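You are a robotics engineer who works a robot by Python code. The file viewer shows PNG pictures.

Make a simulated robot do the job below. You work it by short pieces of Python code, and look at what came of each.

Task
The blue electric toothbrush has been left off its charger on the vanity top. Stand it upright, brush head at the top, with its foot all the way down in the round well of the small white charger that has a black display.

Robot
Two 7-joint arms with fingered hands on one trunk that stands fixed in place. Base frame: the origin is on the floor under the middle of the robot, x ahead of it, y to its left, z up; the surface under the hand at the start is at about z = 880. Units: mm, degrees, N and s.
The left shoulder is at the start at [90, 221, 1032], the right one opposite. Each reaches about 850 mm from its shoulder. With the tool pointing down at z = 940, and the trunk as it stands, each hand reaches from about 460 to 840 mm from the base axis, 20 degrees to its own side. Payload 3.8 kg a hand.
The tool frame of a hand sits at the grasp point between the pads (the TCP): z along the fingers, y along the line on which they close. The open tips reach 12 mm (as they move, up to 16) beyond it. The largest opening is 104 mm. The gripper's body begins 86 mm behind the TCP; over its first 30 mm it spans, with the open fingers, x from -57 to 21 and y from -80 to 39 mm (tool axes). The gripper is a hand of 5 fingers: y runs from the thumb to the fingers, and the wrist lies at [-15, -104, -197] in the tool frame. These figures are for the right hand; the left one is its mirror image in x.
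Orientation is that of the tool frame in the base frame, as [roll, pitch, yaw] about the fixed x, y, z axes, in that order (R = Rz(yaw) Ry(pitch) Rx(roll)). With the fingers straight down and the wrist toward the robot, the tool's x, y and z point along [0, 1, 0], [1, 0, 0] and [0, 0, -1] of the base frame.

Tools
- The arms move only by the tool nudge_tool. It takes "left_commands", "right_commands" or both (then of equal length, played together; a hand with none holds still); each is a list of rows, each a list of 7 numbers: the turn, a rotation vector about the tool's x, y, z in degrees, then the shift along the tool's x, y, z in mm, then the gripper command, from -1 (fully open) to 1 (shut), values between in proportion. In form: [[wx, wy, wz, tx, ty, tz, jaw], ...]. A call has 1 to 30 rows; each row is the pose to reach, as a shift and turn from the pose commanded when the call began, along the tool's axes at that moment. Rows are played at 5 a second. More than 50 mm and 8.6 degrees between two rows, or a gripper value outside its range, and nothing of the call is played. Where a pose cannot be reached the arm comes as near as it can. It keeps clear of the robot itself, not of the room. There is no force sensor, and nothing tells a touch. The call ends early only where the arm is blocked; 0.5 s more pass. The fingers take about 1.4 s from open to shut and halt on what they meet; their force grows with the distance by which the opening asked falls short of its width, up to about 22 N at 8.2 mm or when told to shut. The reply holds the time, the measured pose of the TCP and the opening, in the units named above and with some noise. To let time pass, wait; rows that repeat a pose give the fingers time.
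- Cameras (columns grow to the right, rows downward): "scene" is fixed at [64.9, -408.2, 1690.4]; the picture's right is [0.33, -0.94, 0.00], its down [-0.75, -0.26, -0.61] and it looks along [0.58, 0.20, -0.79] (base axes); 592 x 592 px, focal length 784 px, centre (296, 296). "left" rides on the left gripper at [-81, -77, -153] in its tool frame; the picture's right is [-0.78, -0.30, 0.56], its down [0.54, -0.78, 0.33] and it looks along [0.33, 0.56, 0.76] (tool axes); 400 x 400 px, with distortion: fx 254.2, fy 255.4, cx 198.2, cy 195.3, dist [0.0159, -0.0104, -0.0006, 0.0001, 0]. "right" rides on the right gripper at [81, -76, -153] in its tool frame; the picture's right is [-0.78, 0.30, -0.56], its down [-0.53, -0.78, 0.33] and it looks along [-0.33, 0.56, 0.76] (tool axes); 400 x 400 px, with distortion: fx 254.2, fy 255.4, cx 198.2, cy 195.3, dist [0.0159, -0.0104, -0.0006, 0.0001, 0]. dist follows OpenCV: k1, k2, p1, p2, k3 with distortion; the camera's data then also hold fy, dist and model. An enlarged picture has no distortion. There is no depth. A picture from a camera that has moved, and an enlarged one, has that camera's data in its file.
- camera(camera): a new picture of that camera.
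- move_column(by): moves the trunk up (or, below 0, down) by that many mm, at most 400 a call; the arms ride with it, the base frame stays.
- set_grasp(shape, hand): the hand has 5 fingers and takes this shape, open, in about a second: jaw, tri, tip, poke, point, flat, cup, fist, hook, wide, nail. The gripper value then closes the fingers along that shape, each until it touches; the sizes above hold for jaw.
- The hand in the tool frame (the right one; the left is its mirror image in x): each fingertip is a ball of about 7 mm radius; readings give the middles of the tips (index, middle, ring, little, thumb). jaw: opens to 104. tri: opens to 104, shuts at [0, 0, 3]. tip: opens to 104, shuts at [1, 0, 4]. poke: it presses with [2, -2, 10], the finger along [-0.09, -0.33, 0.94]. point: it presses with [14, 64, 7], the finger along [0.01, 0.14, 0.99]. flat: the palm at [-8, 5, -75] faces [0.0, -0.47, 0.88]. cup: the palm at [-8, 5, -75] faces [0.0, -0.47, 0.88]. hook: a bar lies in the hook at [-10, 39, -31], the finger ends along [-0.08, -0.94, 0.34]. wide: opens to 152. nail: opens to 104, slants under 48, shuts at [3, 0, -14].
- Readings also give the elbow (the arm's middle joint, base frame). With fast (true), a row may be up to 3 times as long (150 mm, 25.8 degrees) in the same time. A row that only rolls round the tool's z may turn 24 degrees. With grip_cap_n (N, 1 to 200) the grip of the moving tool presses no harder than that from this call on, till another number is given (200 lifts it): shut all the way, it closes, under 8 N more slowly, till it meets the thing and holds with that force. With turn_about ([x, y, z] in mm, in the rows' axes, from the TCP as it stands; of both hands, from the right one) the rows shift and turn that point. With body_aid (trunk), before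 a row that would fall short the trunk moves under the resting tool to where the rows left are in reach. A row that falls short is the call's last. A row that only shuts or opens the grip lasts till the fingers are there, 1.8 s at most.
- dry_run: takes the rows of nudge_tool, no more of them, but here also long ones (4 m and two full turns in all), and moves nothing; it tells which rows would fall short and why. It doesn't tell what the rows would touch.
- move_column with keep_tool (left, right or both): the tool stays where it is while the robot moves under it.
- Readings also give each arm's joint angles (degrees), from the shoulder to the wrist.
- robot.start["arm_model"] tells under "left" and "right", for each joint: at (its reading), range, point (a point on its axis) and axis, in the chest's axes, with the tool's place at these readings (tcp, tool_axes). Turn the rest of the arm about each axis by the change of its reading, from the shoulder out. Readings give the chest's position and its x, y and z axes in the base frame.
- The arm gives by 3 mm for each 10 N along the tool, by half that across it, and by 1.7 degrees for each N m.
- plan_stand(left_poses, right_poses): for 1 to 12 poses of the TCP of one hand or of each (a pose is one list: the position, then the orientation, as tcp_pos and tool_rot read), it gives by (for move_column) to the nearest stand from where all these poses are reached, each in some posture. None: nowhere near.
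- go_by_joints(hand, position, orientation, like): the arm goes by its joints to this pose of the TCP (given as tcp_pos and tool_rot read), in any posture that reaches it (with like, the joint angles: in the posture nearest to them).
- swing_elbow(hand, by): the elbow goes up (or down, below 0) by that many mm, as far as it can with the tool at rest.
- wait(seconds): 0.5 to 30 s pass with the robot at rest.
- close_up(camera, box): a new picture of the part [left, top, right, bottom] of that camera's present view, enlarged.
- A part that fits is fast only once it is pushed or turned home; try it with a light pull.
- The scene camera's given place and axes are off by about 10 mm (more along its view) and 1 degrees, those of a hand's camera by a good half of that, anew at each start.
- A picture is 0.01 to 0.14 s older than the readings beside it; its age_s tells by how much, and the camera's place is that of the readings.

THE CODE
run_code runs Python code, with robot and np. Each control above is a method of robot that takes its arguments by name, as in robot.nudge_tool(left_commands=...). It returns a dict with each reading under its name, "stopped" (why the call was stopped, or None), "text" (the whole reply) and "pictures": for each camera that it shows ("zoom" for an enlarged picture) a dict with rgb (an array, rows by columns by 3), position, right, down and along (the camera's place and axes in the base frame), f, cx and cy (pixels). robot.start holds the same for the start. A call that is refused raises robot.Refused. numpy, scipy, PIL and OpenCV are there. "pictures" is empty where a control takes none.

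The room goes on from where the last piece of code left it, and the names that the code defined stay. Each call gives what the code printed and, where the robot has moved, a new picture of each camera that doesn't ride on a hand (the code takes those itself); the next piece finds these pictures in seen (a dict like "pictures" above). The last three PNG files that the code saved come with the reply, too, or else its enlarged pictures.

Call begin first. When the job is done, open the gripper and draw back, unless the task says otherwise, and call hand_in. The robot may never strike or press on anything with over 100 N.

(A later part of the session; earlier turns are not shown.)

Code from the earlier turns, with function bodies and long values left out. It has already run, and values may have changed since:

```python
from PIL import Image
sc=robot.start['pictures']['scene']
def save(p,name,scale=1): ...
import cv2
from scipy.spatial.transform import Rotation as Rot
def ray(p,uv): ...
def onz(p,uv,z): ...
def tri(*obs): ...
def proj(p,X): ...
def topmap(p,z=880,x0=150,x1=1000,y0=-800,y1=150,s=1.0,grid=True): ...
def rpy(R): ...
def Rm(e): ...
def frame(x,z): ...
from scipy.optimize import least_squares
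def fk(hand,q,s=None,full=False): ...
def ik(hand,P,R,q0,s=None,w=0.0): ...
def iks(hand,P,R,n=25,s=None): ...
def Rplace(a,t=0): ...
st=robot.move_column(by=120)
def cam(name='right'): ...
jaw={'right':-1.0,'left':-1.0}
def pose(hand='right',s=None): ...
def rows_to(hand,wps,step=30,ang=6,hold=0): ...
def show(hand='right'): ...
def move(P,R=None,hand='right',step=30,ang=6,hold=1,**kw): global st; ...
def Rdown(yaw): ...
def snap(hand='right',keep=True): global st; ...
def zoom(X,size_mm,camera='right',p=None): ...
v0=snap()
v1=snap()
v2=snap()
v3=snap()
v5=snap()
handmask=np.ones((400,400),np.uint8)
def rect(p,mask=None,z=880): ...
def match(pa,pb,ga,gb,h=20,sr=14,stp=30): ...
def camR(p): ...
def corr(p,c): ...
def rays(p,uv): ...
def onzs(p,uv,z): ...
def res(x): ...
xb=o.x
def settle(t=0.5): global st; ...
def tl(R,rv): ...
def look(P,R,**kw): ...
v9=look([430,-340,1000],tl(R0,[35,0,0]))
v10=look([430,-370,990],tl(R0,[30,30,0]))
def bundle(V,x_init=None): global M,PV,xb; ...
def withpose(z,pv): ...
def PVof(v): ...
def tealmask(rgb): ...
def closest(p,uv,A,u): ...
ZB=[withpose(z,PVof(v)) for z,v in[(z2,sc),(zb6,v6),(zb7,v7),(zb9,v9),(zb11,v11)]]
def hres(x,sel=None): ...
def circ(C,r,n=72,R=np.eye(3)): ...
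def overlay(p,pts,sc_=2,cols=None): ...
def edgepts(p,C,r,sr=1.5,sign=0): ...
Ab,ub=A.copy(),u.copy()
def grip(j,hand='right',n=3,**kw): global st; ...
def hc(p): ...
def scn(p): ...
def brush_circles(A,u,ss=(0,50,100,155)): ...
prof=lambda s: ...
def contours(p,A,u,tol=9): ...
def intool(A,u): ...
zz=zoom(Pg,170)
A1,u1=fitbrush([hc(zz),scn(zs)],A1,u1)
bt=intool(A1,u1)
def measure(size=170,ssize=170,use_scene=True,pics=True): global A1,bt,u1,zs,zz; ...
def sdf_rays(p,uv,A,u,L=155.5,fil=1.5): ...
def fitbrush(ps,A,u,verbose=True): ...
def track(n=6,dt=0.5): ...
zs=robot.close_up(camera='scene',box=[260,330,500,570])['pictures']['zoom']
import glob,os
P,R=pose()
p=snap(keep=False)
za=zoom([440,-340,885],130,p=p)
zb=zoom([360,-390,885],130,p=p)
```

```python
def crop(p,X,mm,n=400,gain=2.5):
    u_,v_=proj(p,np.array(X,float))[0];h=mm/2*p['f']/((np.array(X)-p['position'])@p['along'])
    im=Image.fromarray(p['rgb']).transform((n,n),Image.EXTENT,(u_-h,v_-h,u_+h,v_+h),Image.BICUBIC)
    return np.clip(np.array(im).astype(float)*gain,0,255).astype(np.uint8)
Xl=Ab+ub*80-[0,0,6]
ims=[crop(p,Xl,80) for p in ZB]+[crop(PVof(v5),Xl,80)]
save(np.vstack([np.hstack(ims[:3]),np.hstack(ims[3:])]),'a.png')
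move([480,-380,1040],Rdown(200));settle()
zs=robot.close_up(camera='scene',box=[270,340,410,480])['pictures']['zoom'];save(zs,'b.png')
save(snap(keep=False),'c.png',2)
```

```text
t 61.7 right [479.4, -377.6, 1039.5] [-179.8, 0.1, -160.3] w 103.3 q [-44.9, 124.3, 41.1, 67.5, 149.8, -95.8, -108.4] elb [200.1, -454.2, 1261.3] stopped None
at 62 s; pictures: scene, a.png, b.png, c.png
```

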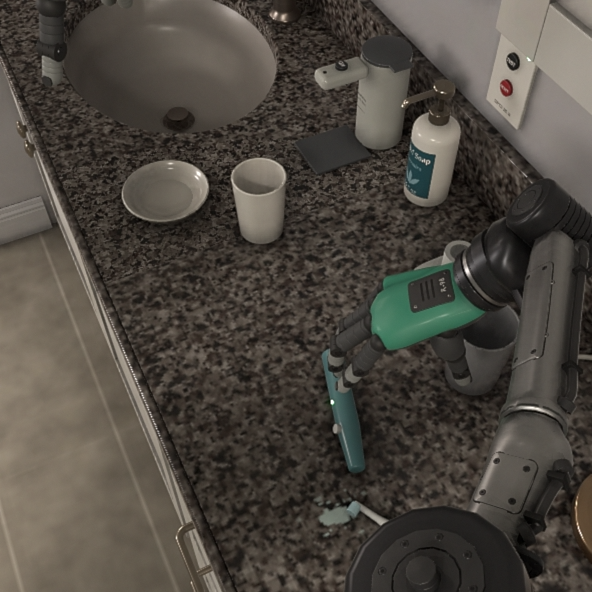

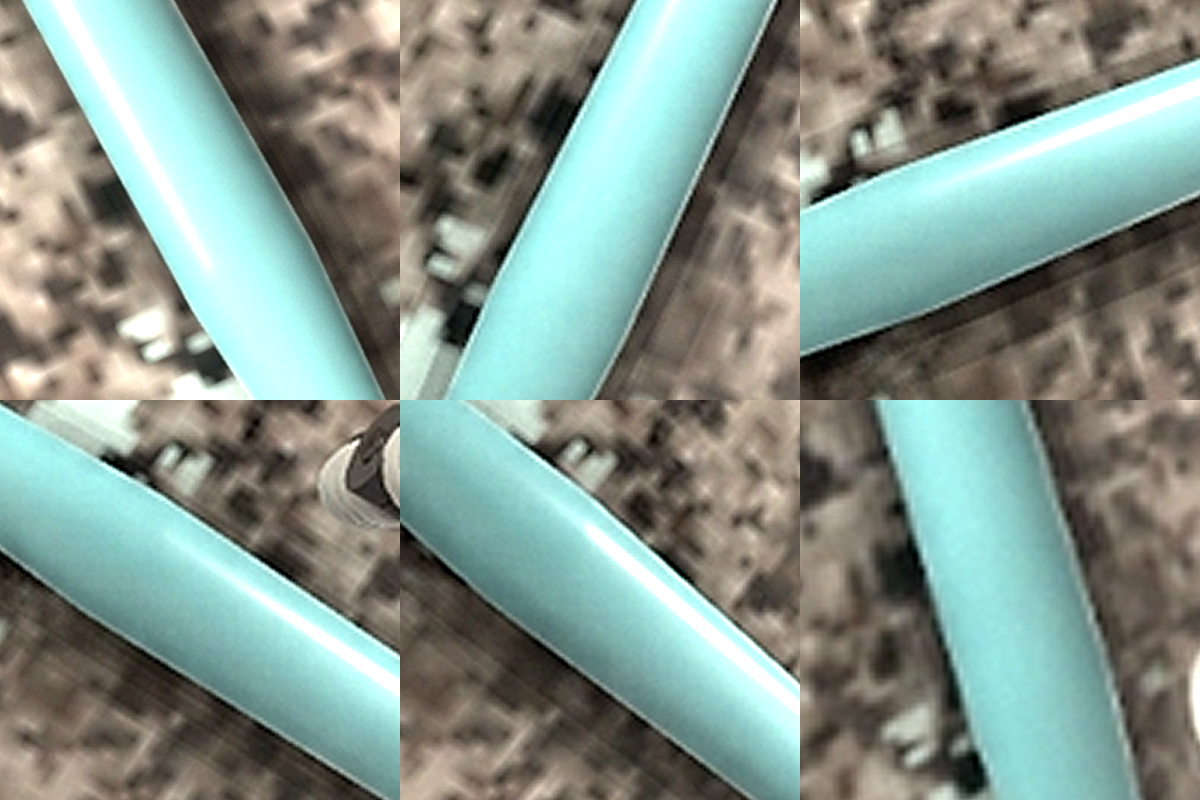

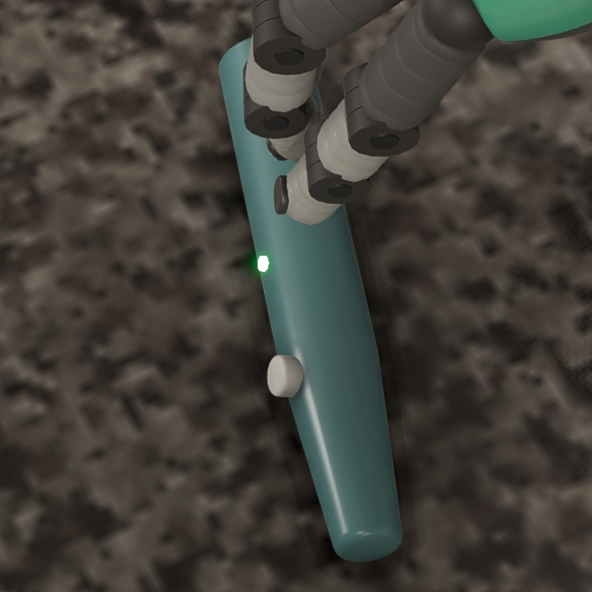

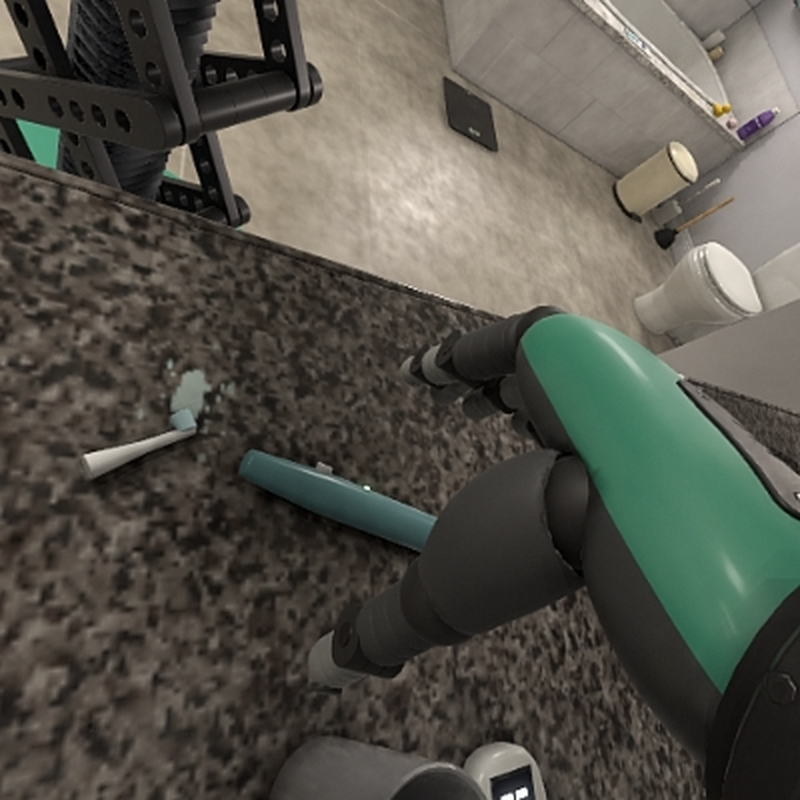

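```python
# reflection check in the picture of t=51
Xled=A1+u1*75-[0,0,13];Xm=Xled.copy();Xm[2]=2*876-Xm[2];print('mirror image of LED would be at',proj(hc(zz),Xm)*2)
move([470,-340,1000],tl(Rdown(200),[20,-10,0]));settle(1.0)
p=snap(keep=False);save(p,'a.png',2)
Xh=onz(scn(sc),(336,428),893);print(Xh)
fr=[]
for i in range(10):
    settle(0.5+0.037*i)
    a=robot.close_up(camera='scene',box=[295,370,394,469])['pictures']['zoom']['rgb'];b=zoom(Xh,60,p=p)['rgb'];fr.append((a,b))
def shift(a,b):
    f=lambda x:cv2.cvtColor(x,cv2.COLOR_RGB2GRAY).astype(np.float32)
    return cv2.phaseCorrelate(f(a),f(b))[0]
for a,b in fr:
    out=[]
    for im in(a,b):
        m=(im[...,1].astype(int)-im[...,0]>50)|((im.min(2)>235));ys,xs=np.nonzero(m);out+=[m.sum(),xs.mean().round(2) if m.any() else 0,ys.mean().round(2) if m.any() else 0]
    print(out)
save(fr[-1][1],'b.png',2)
sd=np.std([f[1].astype(float).mean(2) for f in fr],axis=0);save(np.clip(sd*30,0,255).astype(np.uint8),'c.png',2)
```

```text
mirror image of LED would be at [[112.97 489.51]]
t 63.6 right [470.5, -339.4, 1001.9] [-159.9, 9.6, -158.4] w 103.3 q [-31.2, 115.4, 35.0, 99.2, 126.4, -72.1, -94.0] elb [151.4, -478.0, 1263.3] stopped None
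[ 481.59 -316.32  893.  ]
[np.int64(27116), np.float64(170.33), np.float64(50.11), np.int64(421), np.float64(328.94), np.float64(285.56)]
[np.int64(27108), np.float64(170.35), np.float64(50.08), np.int64(445), np.float64(328.76), np.float64(285.45)]
[np.int64(27084), np.float64(170.37), np.float64(50.04), np.int64(444), np.float64(328.85), np.float64(285.56)]
[np.int64(27108), np.float64(170.38), np.float64(50.06), np.int64(429), np.float64(328.81), np.float64(285.54)]
[np.int64(27080), np.float64(170.35), np.float64(50.01), np.int64(444), np.float64(328.89), np.float64(285.54)]
[np.int64(27105), np.float64(170.38), np.float64(50.07), np.int64(440), np.float64(328.88), np.float64(285.51)]
[np.int64(27077), np.float64(170.28), np.float64(50.01), np.int64(466), np.float64(328.85), np.float64(285.75)]
[np.int64(27092), np.float64(170.39), np.float64(50.07), np.int64(502), np.float64(328.95), np.float64(285.85)]
[np.int64(27082), np.float64(170.38), np.float64(50.04), np.int64(463), np.float64(328.96), np.float64(285.71)]
[np.int64(27089), np.float64(170.37), np.float64(50.05), np.int64(449), np.float64(328.86), np.float64(285.64)]
at 71 s; pictures: scene, a.png, b.png, c.png
```

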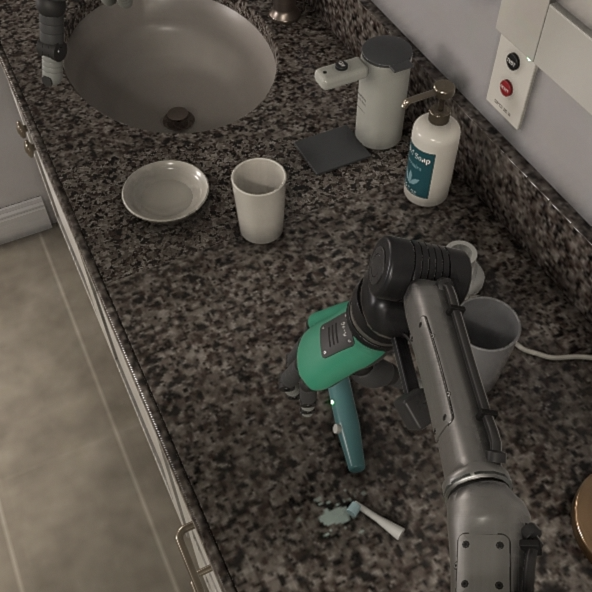

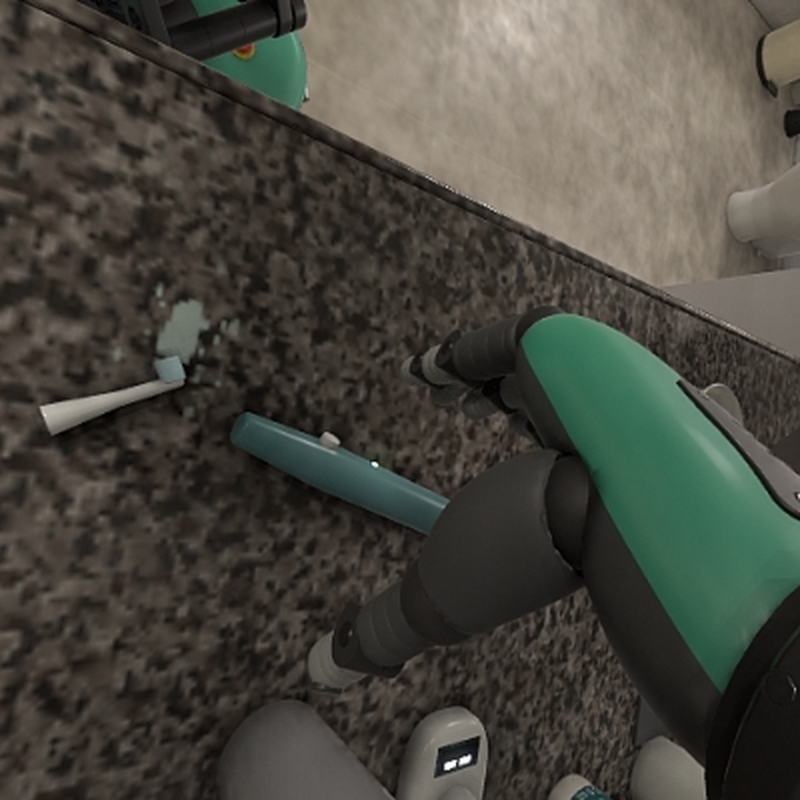

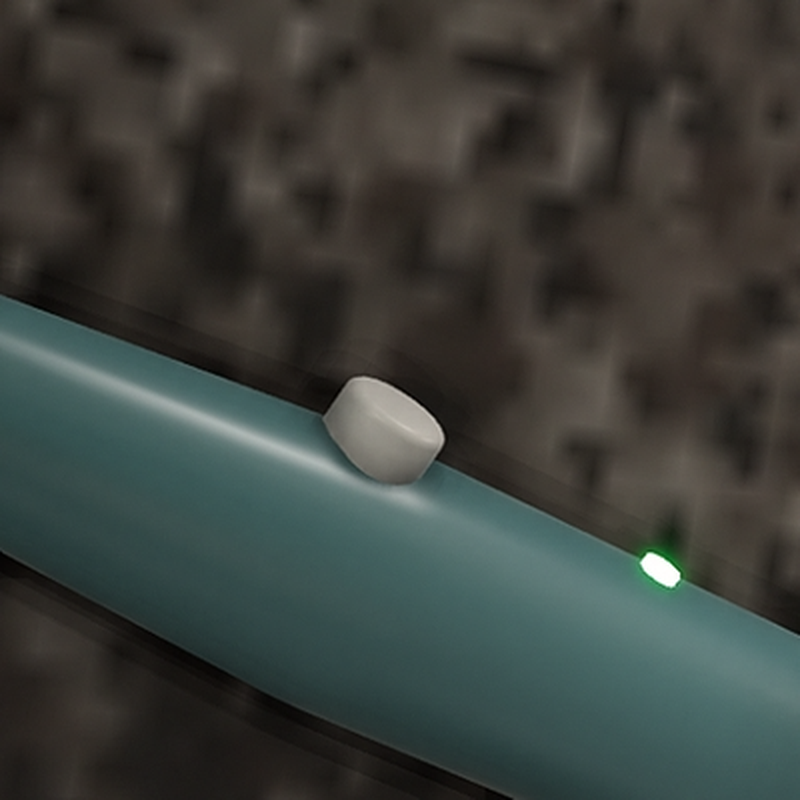

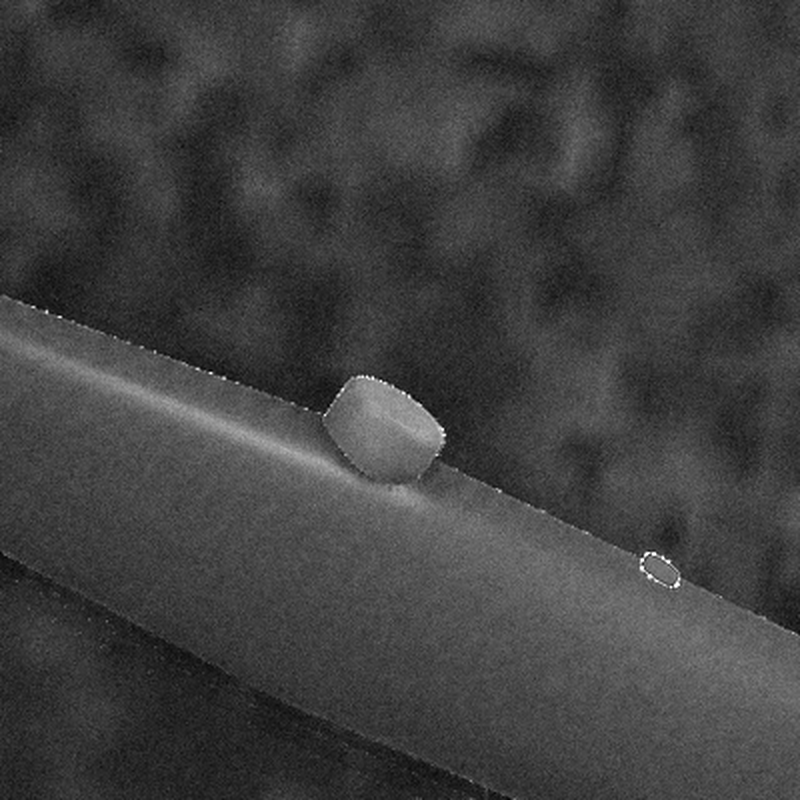

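```python
def led():
    b=zoom(Xh,60,p=p)['rgb'];m=(b[...,1].astype(int)-b[...,0]>50)&(b[...,1].astype(int)-b[...,2]>30);return int(m.sum()),int((b.min(2)>235).sum()),b
for i in range(8):
    settle(20);n,w,b=led();print(st['t'],n,w)
save(b,'a.png')
```

```text
91.2 235 185
111.2 0 0
131.2 0 0
151.2 0 0
171.2 0 0
191.2 0 0
211.2 0 0
231.2 0 0
at 231 s; pictures: scene, a.png
```

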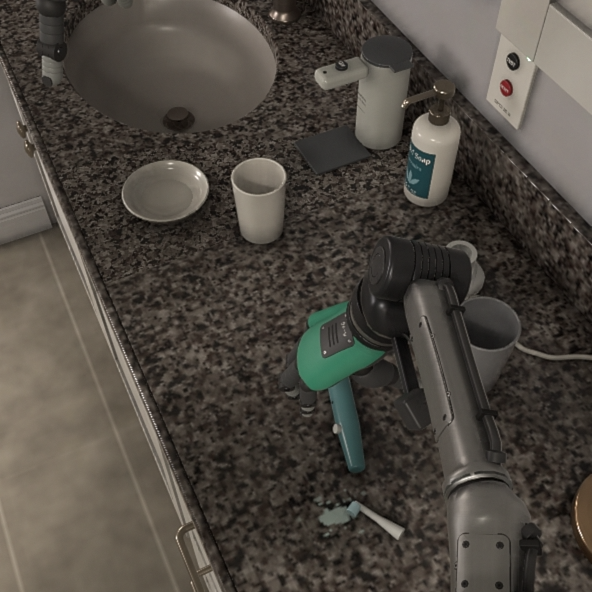

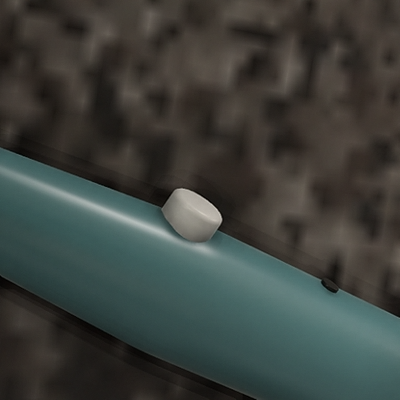

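```python
A2=onz(scn(sc),(334,352),889);T2=onz(scn(sc),(357,469),889);u2=(T2-A2)/np.linalg.norm(T2-A2);print(A2,T2,np.linalg.norm(T2-A2))
H0=(onz(scn(sc),(398,533),883)+onz(scn(sc),(355,509),883))/2;print(H0)
obs=[];hobs=[]
def both():
    p=snap(keep=False);obs.append(hc(zoom(A2+u2*78,190,p=p)));hobs.append(hc(zoom(H0,100,p=p)));return p
both()
move([480,-320,1000],tl(Rdown(170),[15,0,0]));settle();pb=both()
move([400,-300,990],tl(Rdown(110),[15,0,0]));settle();pc=both()
obs.append(scn(zoom(A2+u2*78,190,'scene')));hobs.append(scn(zoom(H0,100,'scene')))
A2,u2=fitbrush(obs,A2,u2);print(A2,u2*100,np.degrees(np.arctan2(u2[1],u2[0])))
save(np.hstack([overlay(o_,brush_circles(A2,u2),1) for o_ in obs[:3]]),'a.png');save(np.hstack([o_['rgb'] for o_ in hobs[:3]]),'b.png');save(pc,'c.png',2)
```

```text
[ 581.87 -282.42  889.  ] [ 443.15 -352.72  889.  ] 155.51730776677832
[ 395.66 -388.46  883.  ]
t 233.0 right [480.9, -321.0, 1000.0] [-164.9, -0.1, 170.0] w 103.3 q [-33.6, 123.0, 32.2, 93.1, 135.1, -66.5, -66.5] elb [175.7, -454.1, 1284.5] stopped None
t 236.2 right [399.6, -301.6, 989.8] [-165.2, -0.3, 110.1] w 103.3 q [4.6, 120.2, -2.3, 126.2, 107.0, -47.5, 15.0] elb [77.8, -473.8, 1310.0] stopped None
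Traceback (most recent call last):
  File "code31", line 11, in <module>
    A2,u2=fitbrush(obs,A2,u2);print(A2,u2*100,np.degrees(np.arctan2(u2[1],u2[0])))
          ~~~~~~~~^^^^^^^^^^^
  File "code24", line 13, in fitbrush
    cs=[contours(p,A,u)[::2] for p in ps]
        ~~~~~~~~^^^^^^^
  File "code22", line 8, in contours
    c=np.vstack(cs);W=m.shape[0]
ValueError: need at least one array to concatenate
at 237 s; pictures: scene, 221_zoom.png, 222_zoom.png, 223_zoom.png
```

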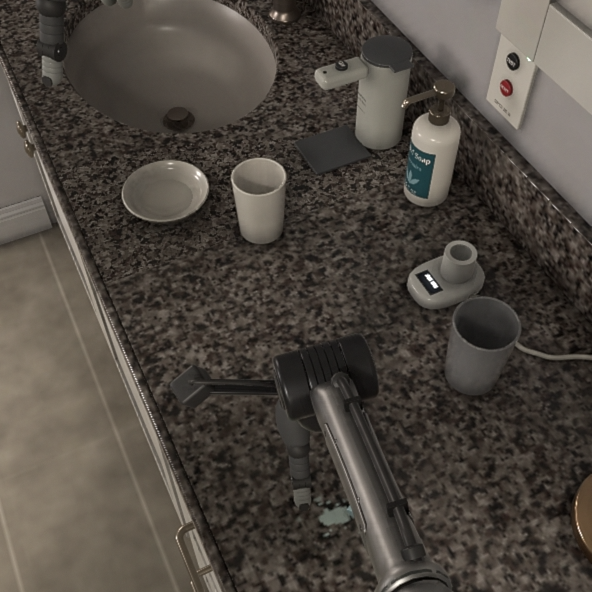

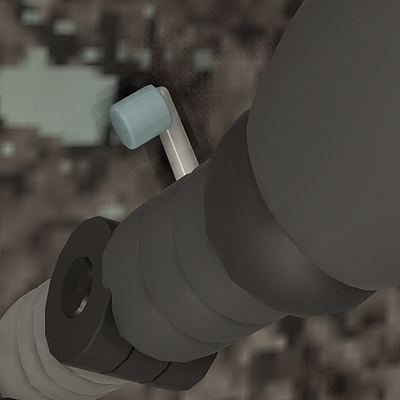

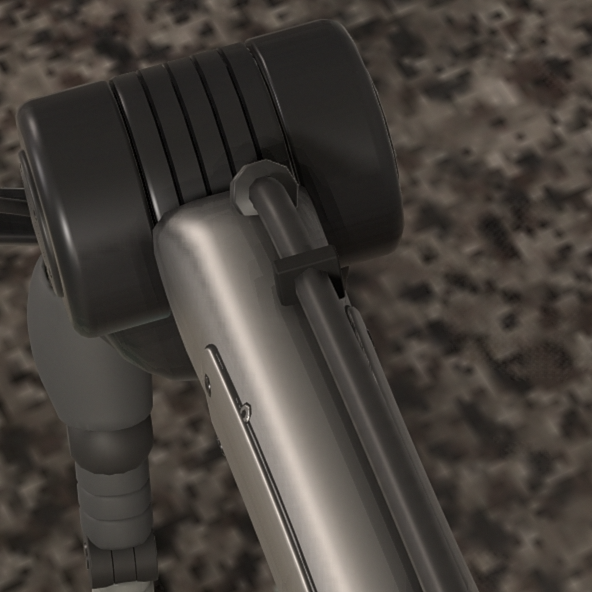

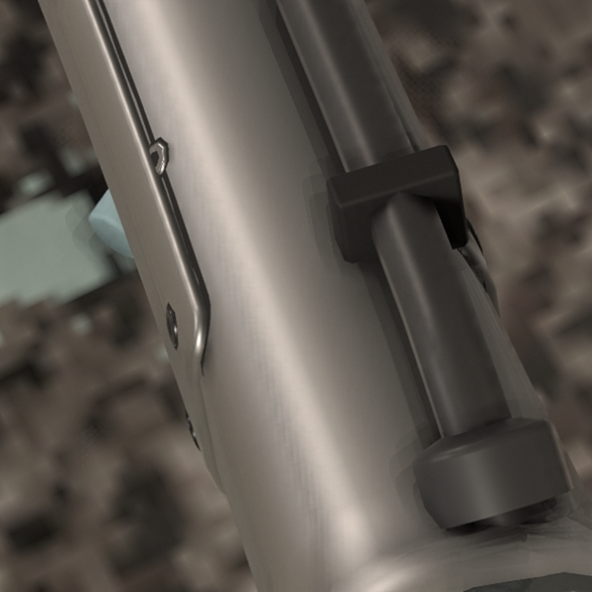

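```python
A2,u2=fitbrush(obs[:3]+[scn(zs)],A2,u2);print(A2,u2*100,np.degrees(np.arctan2(u2[1],u2[0])))
save(np.hstack([overlay(o_,brush_circles(A2,u2),1) for o_ in obs[:3]]),'a.png')
Rg=frame([u2[0],u2[1],0],[0,0,-1]);Pg=A2+u2*82;print(Pg,rpy(Rg))
move([Pg[0]-15,Pg[1],1000],Rg)
st=robot.set_grasp(shape='tri',hand='right');print(st['right_fingertips'])
for j in(0.0,0.5,0.7): grip(j,n=2)
save(snap(keep=False),'b.png',2);save(zoom(pose()[0]+[0,0,30],220,'scene'),'c.png')
grip(0.0,n=2)
```

```text
n [264, 315, 199, 447] med 0.22
[ 581.4  -279.96  884.69] [-88.27 -46.98   0.74] -151.97842722860247
[ 509.01 -318.49  885.29] [-180.0, 0.0, -151.97842722860247]
t 240.8 right [494.4, -317.1, 996.8] [-179.8, 0.0, -152.2] w 103.3 q [-52.9, 130.6, 44.3, 69.6, 150.7, -90.7, -111.9] elb [229.9, -429.9, 1255.6] stopped None
[[9.8, 57.3, 2.8], [-9.2, 58.2, 4.3], [-26.1, -6.8, -53.3], [-37.1, -9.3, -56.4], [1.0, -59.6, 1.8]]
0.0 51.3 [[8.5, 32.4, 4.0], [-9.7, 33.1, 4.4], [-25.5, -8.4, -55.3], [-36.0, -8.1, -61.4], [-0.9, -33.9, 2.5]] None
0.5 23.8 [[9.5, 19.4, 4.5], [-8.7, 19.9, 3.9], [-24.7, -7.1, -55.3], [-37.2, -7.9, -62.0], [-0.3, -20.6, 2.4]] None
0.7 14.8 [[8.3, 14.5, 3.8], [-9.6, 13.9, 3.1], [-24.7, -7.1, -55.7], [-37.2, -7.9, -62.0], [0.2, -13.0, 2.7]] None
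0.0 51.1 [[7.7, 32.9, 4.3], [-9.1, 33.0, 4.4], [-25.5, -6.7, -55.1], [-36.6, -9.4, -62.1], [0.0, -34.0, 3.0]] None
at 247 s; pictures: scene, a.png, b.png, c.png
```

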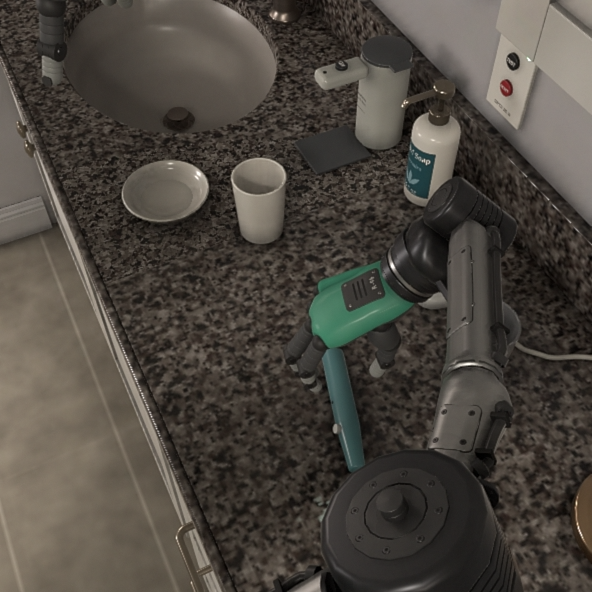

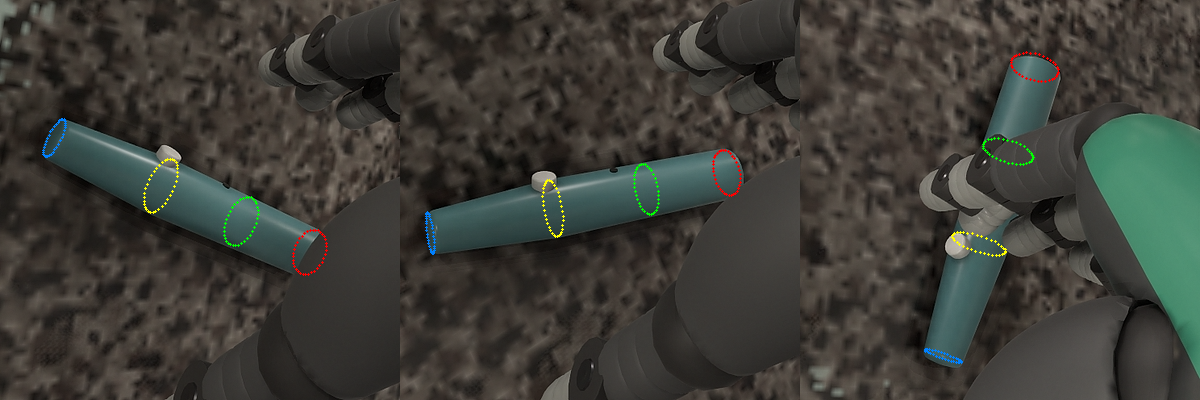

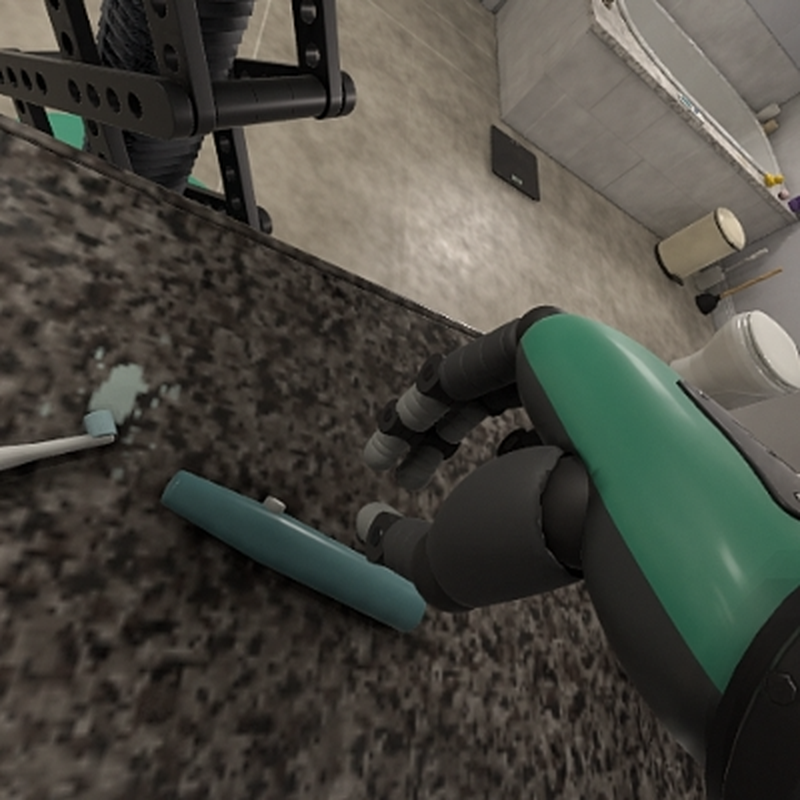

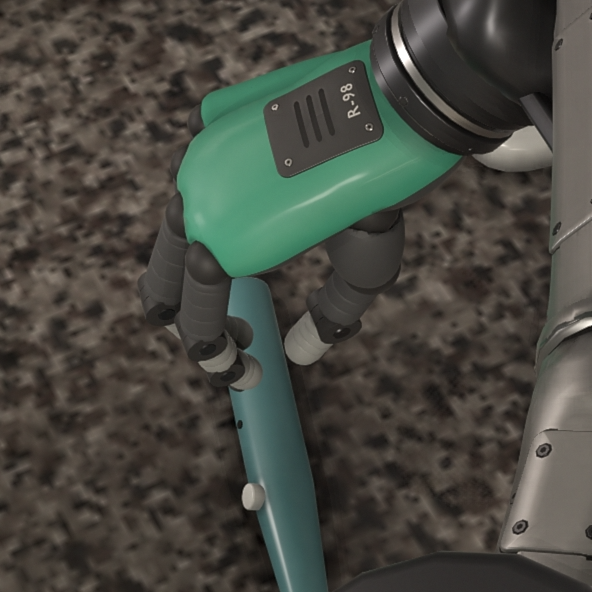

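```python
ZT=xb[0];SC=scn(sc)
X0,X1,Y0,Y1=200,950,-650,100
REFS=[(SC,rect(SC,None,ZT))]+[(PVof(v),rect(PVof(v),handmask,ZT)) for v in (v0,v1,v2,v3,v5,v9,v10)]
def localize(p,mask=None,hand='right',verbose=True,h=16,sr=9,stp=22):
    q=hc(p) if hand=='right' else p
    mk=handmask if hand=='right' else handmask[:,::-1].copy()
    if mask is not None: mk=mask
    for it in range(2):
        g=rect(q,mk,ZT);UV=[];XW=[]
        for i in range(h+sr,g[0].shape[0]-h-sr,stp):
            for j in range(h+sr,g[0].shape[1]-h-sr,stp):
                x,y=X1-i,Y1-j;d=(x-y)/2**.5
                if d<410 or d>860 or not g[1][i-h:i+h+1,j-h:j+h+1].all(): continue
                T=g[0][i-h:i+h+1,j-h:j+h+1]
                if np.abs(T).max()>45: continue
                offs=[]
                for _,gb in REFS:
                    if not gb[1][i-h-sr:i+h+sr+1,j-h-sr:j+h+sr+1].all(): continue
                    c=cv2.matchTemplate(gb[0][i-h-sr:i+h+sr+1,j-h-sr:j+h+sr+1],T,cv2.TM_CCOEFF_NORMED)
                    a,b=np.unravel_index(c.argmax(),c.shape)
                    if c[a,b]<0.78 or a in(0,2*sr) or b in(0,2*sr): continue
                    da=.5*(c[a-1,b]-c[a+1,b])/(c[a-1,b]-2*c[a,b]+c[a+1,b]);db=.5*(c[a,b-1]-c[a,b+1])/(c[a,b-1]-2*c[a,b]+c[a,b+1])
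                    offs.append([a-sr+da,b-sr+db])
                if offs:
                    o_=np.median(offs,0);UV.append(proj(q,[x,y,ZT])[0]);XW.append([x-o_[0],y-o_[1],ZT])
        UV=np.array(UV);XW=np.array(XW)
        if len(UV)<6: print('too few',len(UV));return q
        pr=np.array([2,2,2,.25,.25,.25]) if hand=='right' else np.array([8,8,8,1,1,1])
        o=least_squares(lambda c:np.r_[(onzs(corr(q,c),UV,ZT)-XW)[:,:2].ravel()/.3,c/pr],np.zeros(6),loss='soft_l1')
        q=corr(q,o.x)
    if verbose:
        q0=hc(p) if hand=='right' else p
        P=pose(hand)[0];dR=camR(q)@camR(q0).T
        print('loc n',len(UV),'res',(np.median(np.abs(o.fun))*.3).round(2),'dcam',q['position']-q0['position'],'drot',np.degrees(Rot.from_matrix(dR).as_rotvec()),'dTCP',q['position']+dR@(P-q0['position'])-P)
    return q
L=[localize(x) for x in(p,pb,pc)]
obs2=[withpose(o_,l) for o_,l in zip(obs,L)]+[scn(zs)]
A2,u2=fitbrush(obs2,A2,u2);print(A2,u2*100,np.degrees(np.arctan2(u2[1],u2[0])))
Bt,e=tri((obs2[0],(169,150)),(obs2[1],(143,177)),(obs2[2],(153,245)),(obs2[3],(278,376)));w=Bt-A2;print('button',Bt,e,'s',w@u2,'radial',w-u2*(w@u2))
```

```text
loc n 118 res 0.06 dcam [ 0.46  0.83 -0.6 ] drot [ 0.08 -0.09  0.03] dTCP [ 0.65  1.13 -0.31]
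loc n 138 res 0.07 dcam [ 0.44 -0.66 -1.22] drot [ 0.03  0.05 -0.02] dTCP [ 0.29 -0.59 -1.3 ]
loc n 247 res 0.04 dcam [ 1.68 -0.21 -0.41] drot [ 0.01 -0.12 -0.02] dTCP [ 1.99 -0.22 -0.11]
n [249, 316, 218, 446] med 0.2
[ 580.29 -280.16  887.68] [-88.29 -46.96   0.42] -151.9941619483557
button [ 479.97 -316.13  893.75] [0.6, 0.7, 0.4, 0.4] s 105.48382963126402 radial [-7.19 13.57  5.62]
at 247 s; pictures: none, as the robot has not moved
```

```python
Rg=frame([u2[0],u2[1],0],[0,0,-1]);Pg=A2+u2*80;print(Pg)
move([Pg[0],Pg[1],960],Rg,step=20);move([Pg[0],Pg[1],912],Rg,step=10);settle()
def trimask(p):
    m=handmask.copy();cv2.fillPoly(m,[np.array([[170,215],[200,180],[260,150],[400,215],[400,400],[290,330],[215,320],[165,290]])],0);return m
p=snap(keep=False);q=localize(p,trimask(p))
def truepose(q,p):
    q0=hc(p);dR=camR(q)@camR(q0).T;P,R=pose();return q['position']+dR@(P-q0['position']),dR@R
Pt,Rt=truepose(q,p);print('handle in tool',Rt.T@(Pg-Pt),Rt.T@u2*100)
zz=withpose(zoom(Pg,150,p=p),q);save(overlay(zz,brush_circles(A2,u2)),'a.png')
zs=scn(zoom(Pg+[0,0,15],160,'scene'));tips=Pt+np.array(st['right_fingertips'])@Rt.T;save(overlay(zs,brush_circles(A2,u2)+[tips],1),'b.png')
```

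```text
[ 509.66 -317.73  888.02]
t 248.0 right [508.0, -318.2, 958.5] [-179.9, -0.2, -151.7] w 51.1 q [-59.5, 133.7, 45.1, 64.3, 151.4, -89.0, -115.8] elb [249.7, -420.5, 1235.3] stopped None
t 249.4 right [509.3, -317.2, 912.3] [-179.8, 0.2, -152.3] w 51.1 q [-65.2, 134.2, 45.4, 63.2, 151.3, -84.5, -118.6] elb [258.8, -414.2, 1215.7] stopped None
loc n 46 res 0.05 dcam [1.7  0.56 0.78] drot [ 0.01  0.03 -0.  ] dTCP [1.65 0.56 0.76]
handle in tool [ 2.04 -0.37 25.53] [100.    -0.54  -0.91]
at 250 s; pictures: scene, a.png, b.png
```

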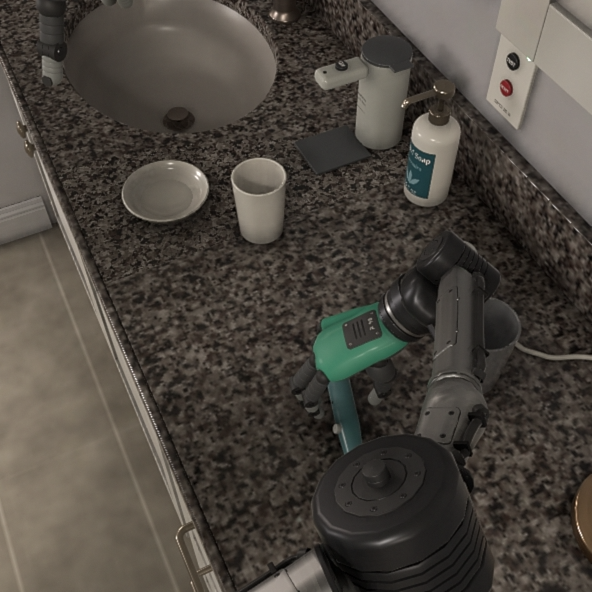

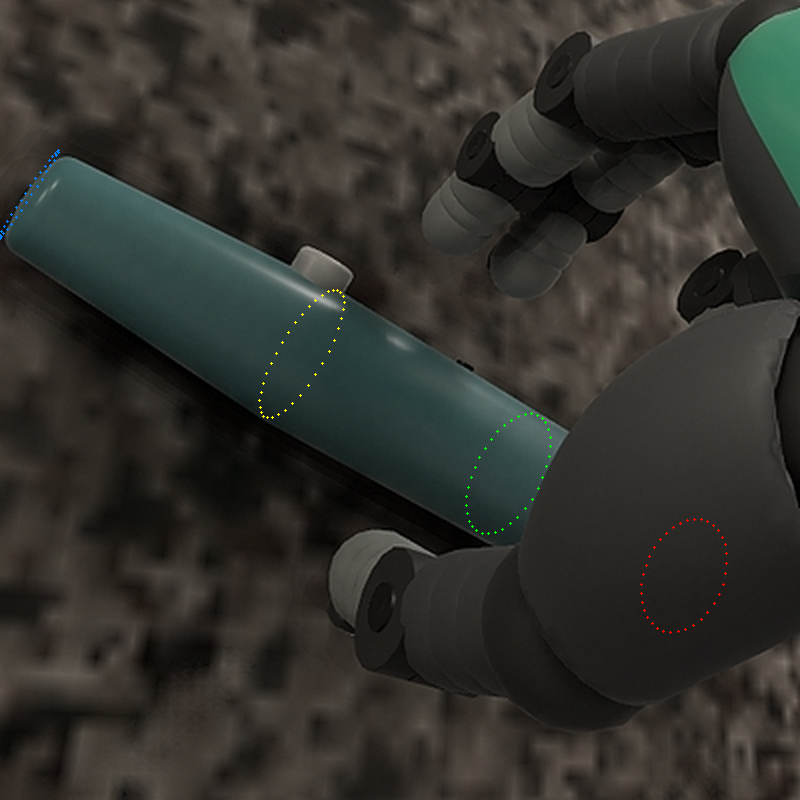

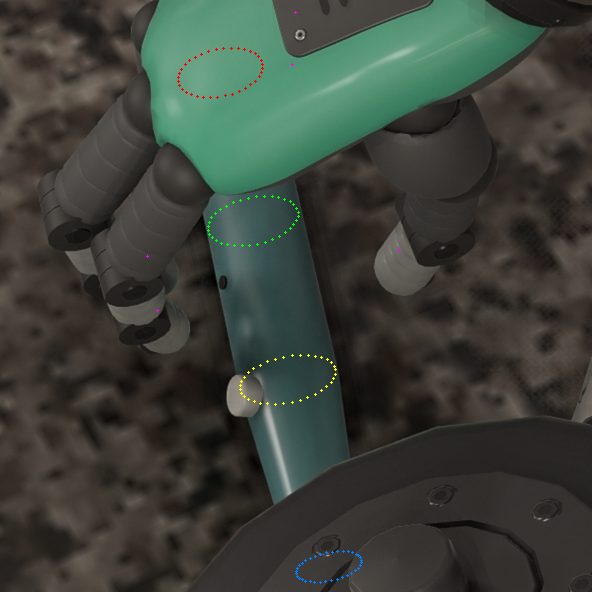

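```python
def rel(d,hand='right',n=None,rot=(0,0,0),about=None,hold=1,step=5,**kw):
    """shift d and rotation vector rot (deg) in base axes, relative to the commanded pose"""
    global st
    P,R=pose(hand);d=np.array(d,float);rot=np.array(rot,float)
    n=n or max(1,int(np.ceil(max(np.linalg.norm(d)/step,np.linalg.norm(rot)/2))))
    rows=[]
    for i in range(1,n+1):
        f=i/n;dd=d*f
        if about is not None:
            w=P-np.array(about);dd=dd+Rot.from_rotvec(np.radians(rot*f)).apply(w)-w
        rows.append([float(x) for x in list(R.T@rot*f)+list(R.T@dd)+[jaw[hand]]])
    rows+=[rows[-1]]*hold
    st=robot.nudge_tool(**{hand+'_commands':rows},**kw);show(hand)
    if st['stopped']: print(st['text'])
rel([0,0,-21.3],step=5);settle()
p=snap(keep=False);q=localize(p,trimask(p));Pt,Rt=truepose(q,p);print(Pt,'handle in tool',Rt.T@(Pg-Pt),Rt.T@u2*100)
grip(0.3,n=2);grip(1.0,n=4,grip_cap_n=7)
bt=(pose()[1].T@(A2-pose()[0]),pose()[1].T@u2)
measure(size=190)
```

```text
t 251.2 right [510.8, -316.9, 892.0] [-179.8, 0.2, -152.3] w 51.1 q [-67.6, 136.6, 42.1, 61.0, 154.5, -82.2, -121.9] elb [266.6, -407.2, 1214.5] stopped None
loc n 47 res 0.05 dcam [ 1.69 -0.64  1.69] drot [ 0.12 -0.02 -0.07] dTCP [ 1.87 -0.37  1.95]
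[ 512.47 -317.07  894.25] handle in tool [2.84 0.73 6.21] [100.    -0.66  -1.07]
0.3 34.5 [[7.6, 25.0, 4.2], [-9.2, 24.7, 3.3], [-25.5, -6.7, -55.1], [-35.8, -7.9, -61.4], [0.1, -25.7, 2.8]] None
1.0 20.6 [[8.9, 18.5, 3.6], [-9.0, 18.1, 4.2], [-24.6, -7.2, -63.8], [-36.8, -7.2, -68.2], [-0.1, -18.1, 2.4]] None
n [151, 102] med 0.23
foot in tool [-78.37  -0.89   2.88] axis [99.94  1.16  3.14] at tcp [0.   0.02 5.34]
foot [ 580.61 -281.26  889.4 ] axis [-89.01 -45.44  -3.49]
at 255 s; pictures: scene, a.png, b.png
```

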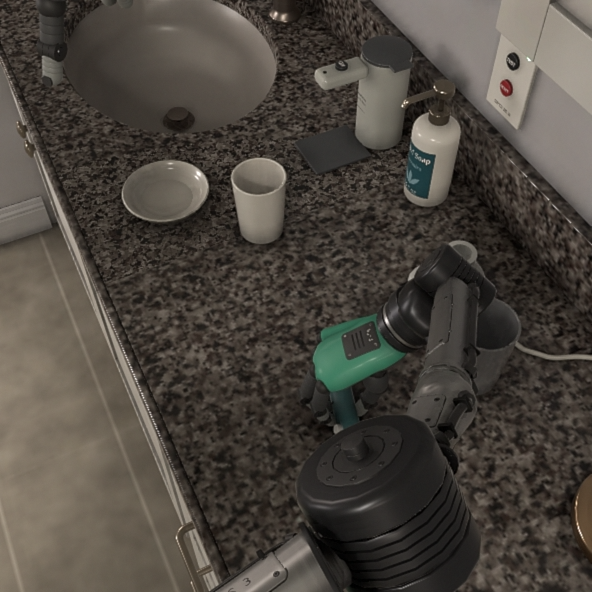

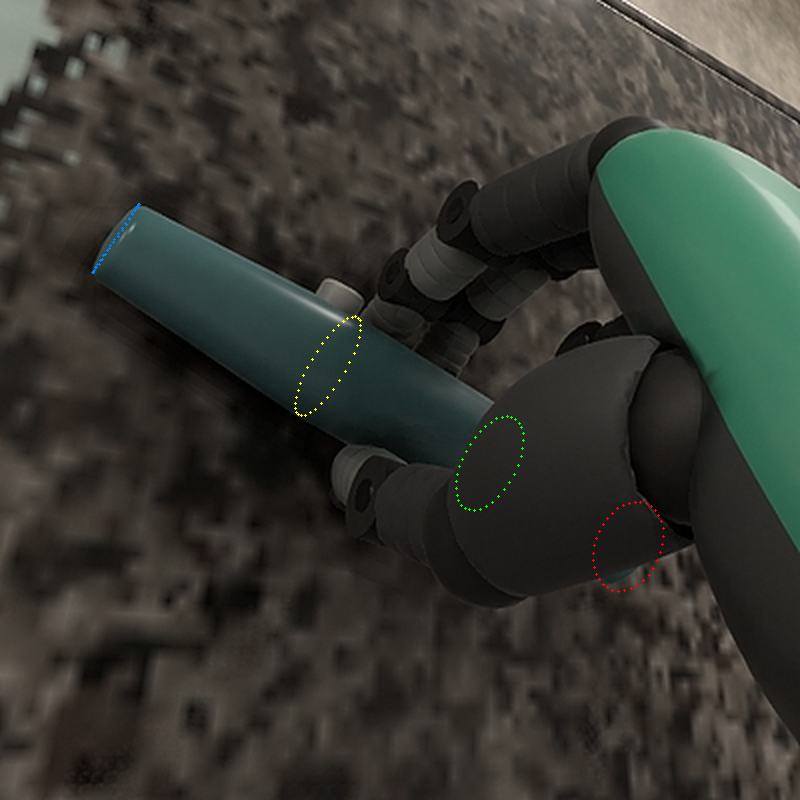

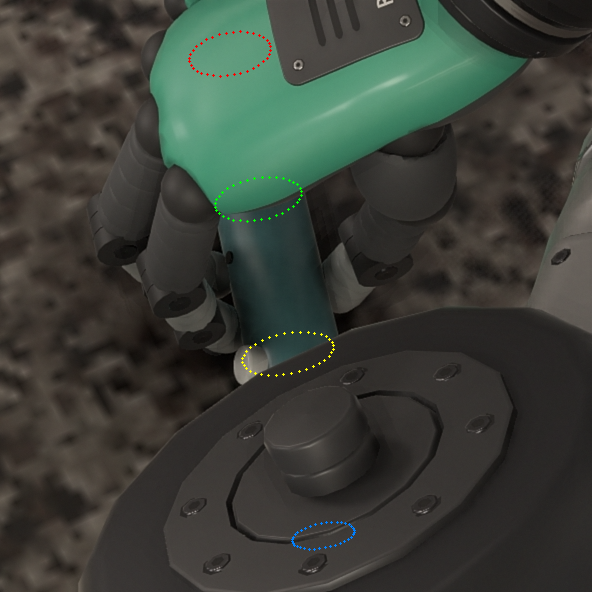

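```python
grip(0.25,n=3)
for i in range(2):
    rel([0,0,-2.0]);settle()
    p=snap(keep=False);q=localize(p,trimask(p));Pt,Rt=truepose(q,p);print(pose()[0],Pt,'handle in tool',Rt.T@(Pg-Pt),st['right_fingertips'])
zz=withpose(zoom(Pg,110,p=p),q);save(overlay(zz,brush_circles(A2,u2)),'a.png')
zs=scn(zoom(Pg+[0,0,0],120,'scene'));save(zs,'b.png')
```

```text
0.25 37.3 [[8.6, 27.5, 4.2], [-8.5, 26.8, 3.4], [-25.1, -8.0, -56.4], [-36.8, -8.3, -61.5], [-0.1, -27.1, 3.5]] None
t 257.2 right [511.0, -316.8, 892.0] [-179.8, 0.3, -152.3] w 37.7 q [-67.5, 137.9, 39.4, 60.2, 157.0, -81.7, -123.4] elb [267.9, -402.9, 1220.4] stopped None
loc n 47 res 0.06 dcam [ 1.47 -0.59  1.4 ] drot [ 0.12 -0.01 -0.07] dTCP [ 1.65 -0.32  1.62]
[ 511.  -316.8  891.9] [ 512.65 -317.12  893.52] handle in tool [2.97 0.86 5.48] [[8.6, 27.5, 4.2], [-8.5, 26.8, 3.4], [-25.3, -6.9, -55.0], [-36.3, -9.3, -61.0], [-0.1, -27.1, 3.5]]
t 258.6 right [511.0, -316.4, 891.8] [-179.8, 0.3, -152.3] w 39.1 q [-67.3, 138.2, 38.9, 60.1, 157.5, -81.6, -123.5] elb [266.2, -404.8, 1218.2] stopped None
loc n 45 res 0.05 dcam [ 1.52 -0.1   0.33] drot [ 0.08 -0.04 -0.01] dTCP [1.63 0.09 0.52]
[ 512.5 -316.8  891.4] [ 514.13 -316.71  891.92] handle in tool [4.46 1.17 3.87] [[8.7, 26.2, 4.2], [-7.3, 26.4, 3.3], [-25.3, -6.9, -55.0], [-36.3, -9.3, -61.0], [1.3, -27.9, 3.1]]
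at 259 s; pictures: scene, a.png, b.png
```

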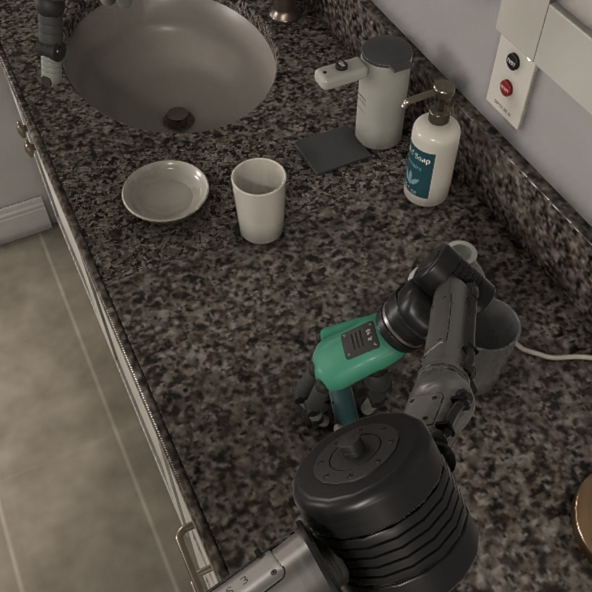

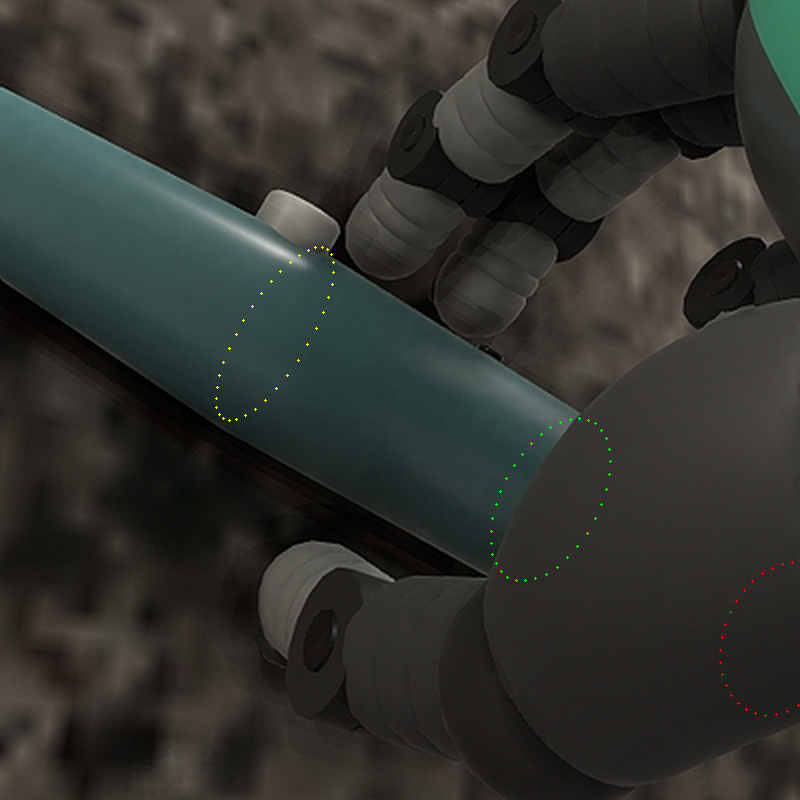

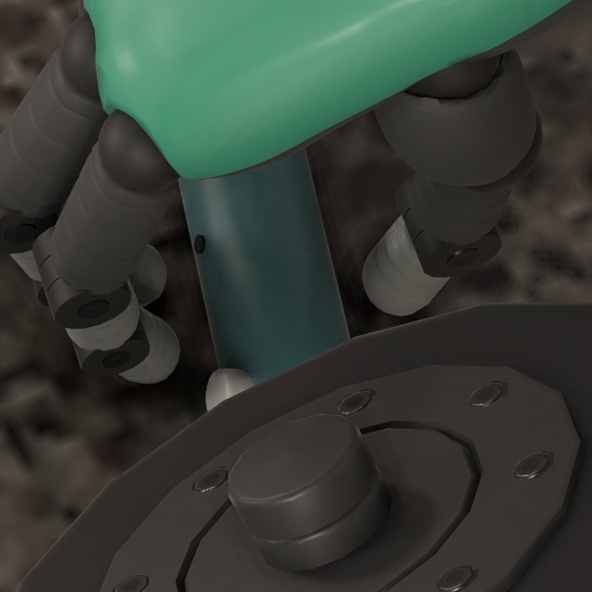

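```python
rel([0,0,3.0]);
grip(1.0,n=4,grip_cap_n=7)
grip(1.0,n=3,grip_cap_n=12)
bt=(Rt.T@(A2-Pt),Rt.T@u2)
ref=None
def track(n=4,dt=1.0):
    global ztr
    for i in range(n):
        settle(dt);P,R=pose();A_=P+R@bt[0];u_=R@bt[1]
        z=hc(robot.close_up(camera='right',box=[90,150,330,390])['pictures']['zoom']);ztr=z
        c=contours(z,A_,u_);s,d=closest(z,c,A_,u_)
        def mid(a,b):
            k=(s>a)&(s<b);hi=d[k&(d>6)];lo=d[k&(d<-6)]
            return (np.median(hi)+np.median(lo))/2,(np.median(hi)-np.median(lo))/2
        print(st['t'],'@140 %.2f r%.2f  @118 %.2f r%.2f'%(mid(135,148)+mid(113,123)),'top %.1f'%np.median(s[(s>150)&(np.abs(d)<5)]),st['right_grip_width'],np.array(st['right_fingertips'])[[0,1,4]].ravel())
track(2,.5)
rel([0,0,8.0],step=3)
track(6,1.0)
save(overlay(ztr,brush_circles(pose()[0]+pose()[1]@bt[0],pose()[1]@bt[1])),'a.png')
```

```text
t 260.0 right [509.7, -317.3, 893.1] [-179.9, 0.2, -152.3] w 37.7 q [-67.2, 138.1, 38.9, 60.3, 157.4, -81.7, -123.5] elb [267.6, -402.4, 1219.0] stopped None
1.0 19.4 [[8.7, 16.9, 3.9], [-9.1, 17.3, 3.9], [-25.4, -6.1, -58.0], [-36.5, -7.9, -64.4], [0.1, -18.8, 2.5]] None
1.0 18.5 [[8.7, 15.9, 4.5], [-9.2, 17.3, 3.8], [-24.7, -6.9, -64.7], [-36.0, -7.6, -70.1], [0.1, -17.9, 3.4]] None
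262.8 @140 -2.80 r9.22  @118 -2.68 r10.99 top 152.6 18.5 [  8.7  15.9   4.5  -9.2  17.3   3.8   0.1 -17.9   3.4]
263.4 @140 -2.84 r9.24  @118 -2.65 r11.02 top 152.5 18.5 [  8.7  15.9   4.5  -9.2  17.3   3.8   0.1 -17.9   3.4]
t 264.4 right [509.8, -316.2, 897.5] [-179.8, 0.2, -152.3] w 18.5 q [-66.2, 137.7, 38.9, 61.1, 157.0, -81.9, -122.8] elb [269.5, -402.1, 1222.9] stopped None
265.4 @140 -2.26 r9.34  @118 -2.67 r11.08 top 151.1 18.5 [  8.7  15.9   4.5  -9.2  17.3   3.8   0.1 -17.9   3.4]
266.4 @140 1.75 r9.16  @118 0.12 r10.87 top 151.5 19.3 [  8.5  17.5   4.9  -9.2  17.3   3.8   1.3 -18.1   2.6]
267.4 @140 -0.02 r9.19  @118 -1.21 r10.84 top 151.2 19.2 [  8.1  17.    3.8  -9.2  17.3   3.8   0.  -17.9   3.1]
268.4 @140 -0.37 r9.21  @118 -1.36 r10.91 top 151.2 19.2 [  8.1  17.    3.8  -9.2  17.3   3.8   0.  -17.9   3.1]
269.4 @140 -0.54 r9.22  @118 -1.48 r10.93 top 151.1 18.9 [  8.1  17.    3.8  -9.2  17.3   3.8   0.  -17.9   3.1]
270.4 @140 -2.53 r9.18  @118 -2.64 r11.05 top 150.8 18.2 [  8.7  16.    5.7  -9.2  17.3   3.8  -0.9 -18.6   3. ]
at 270 s; pictures: scene, a.png
```

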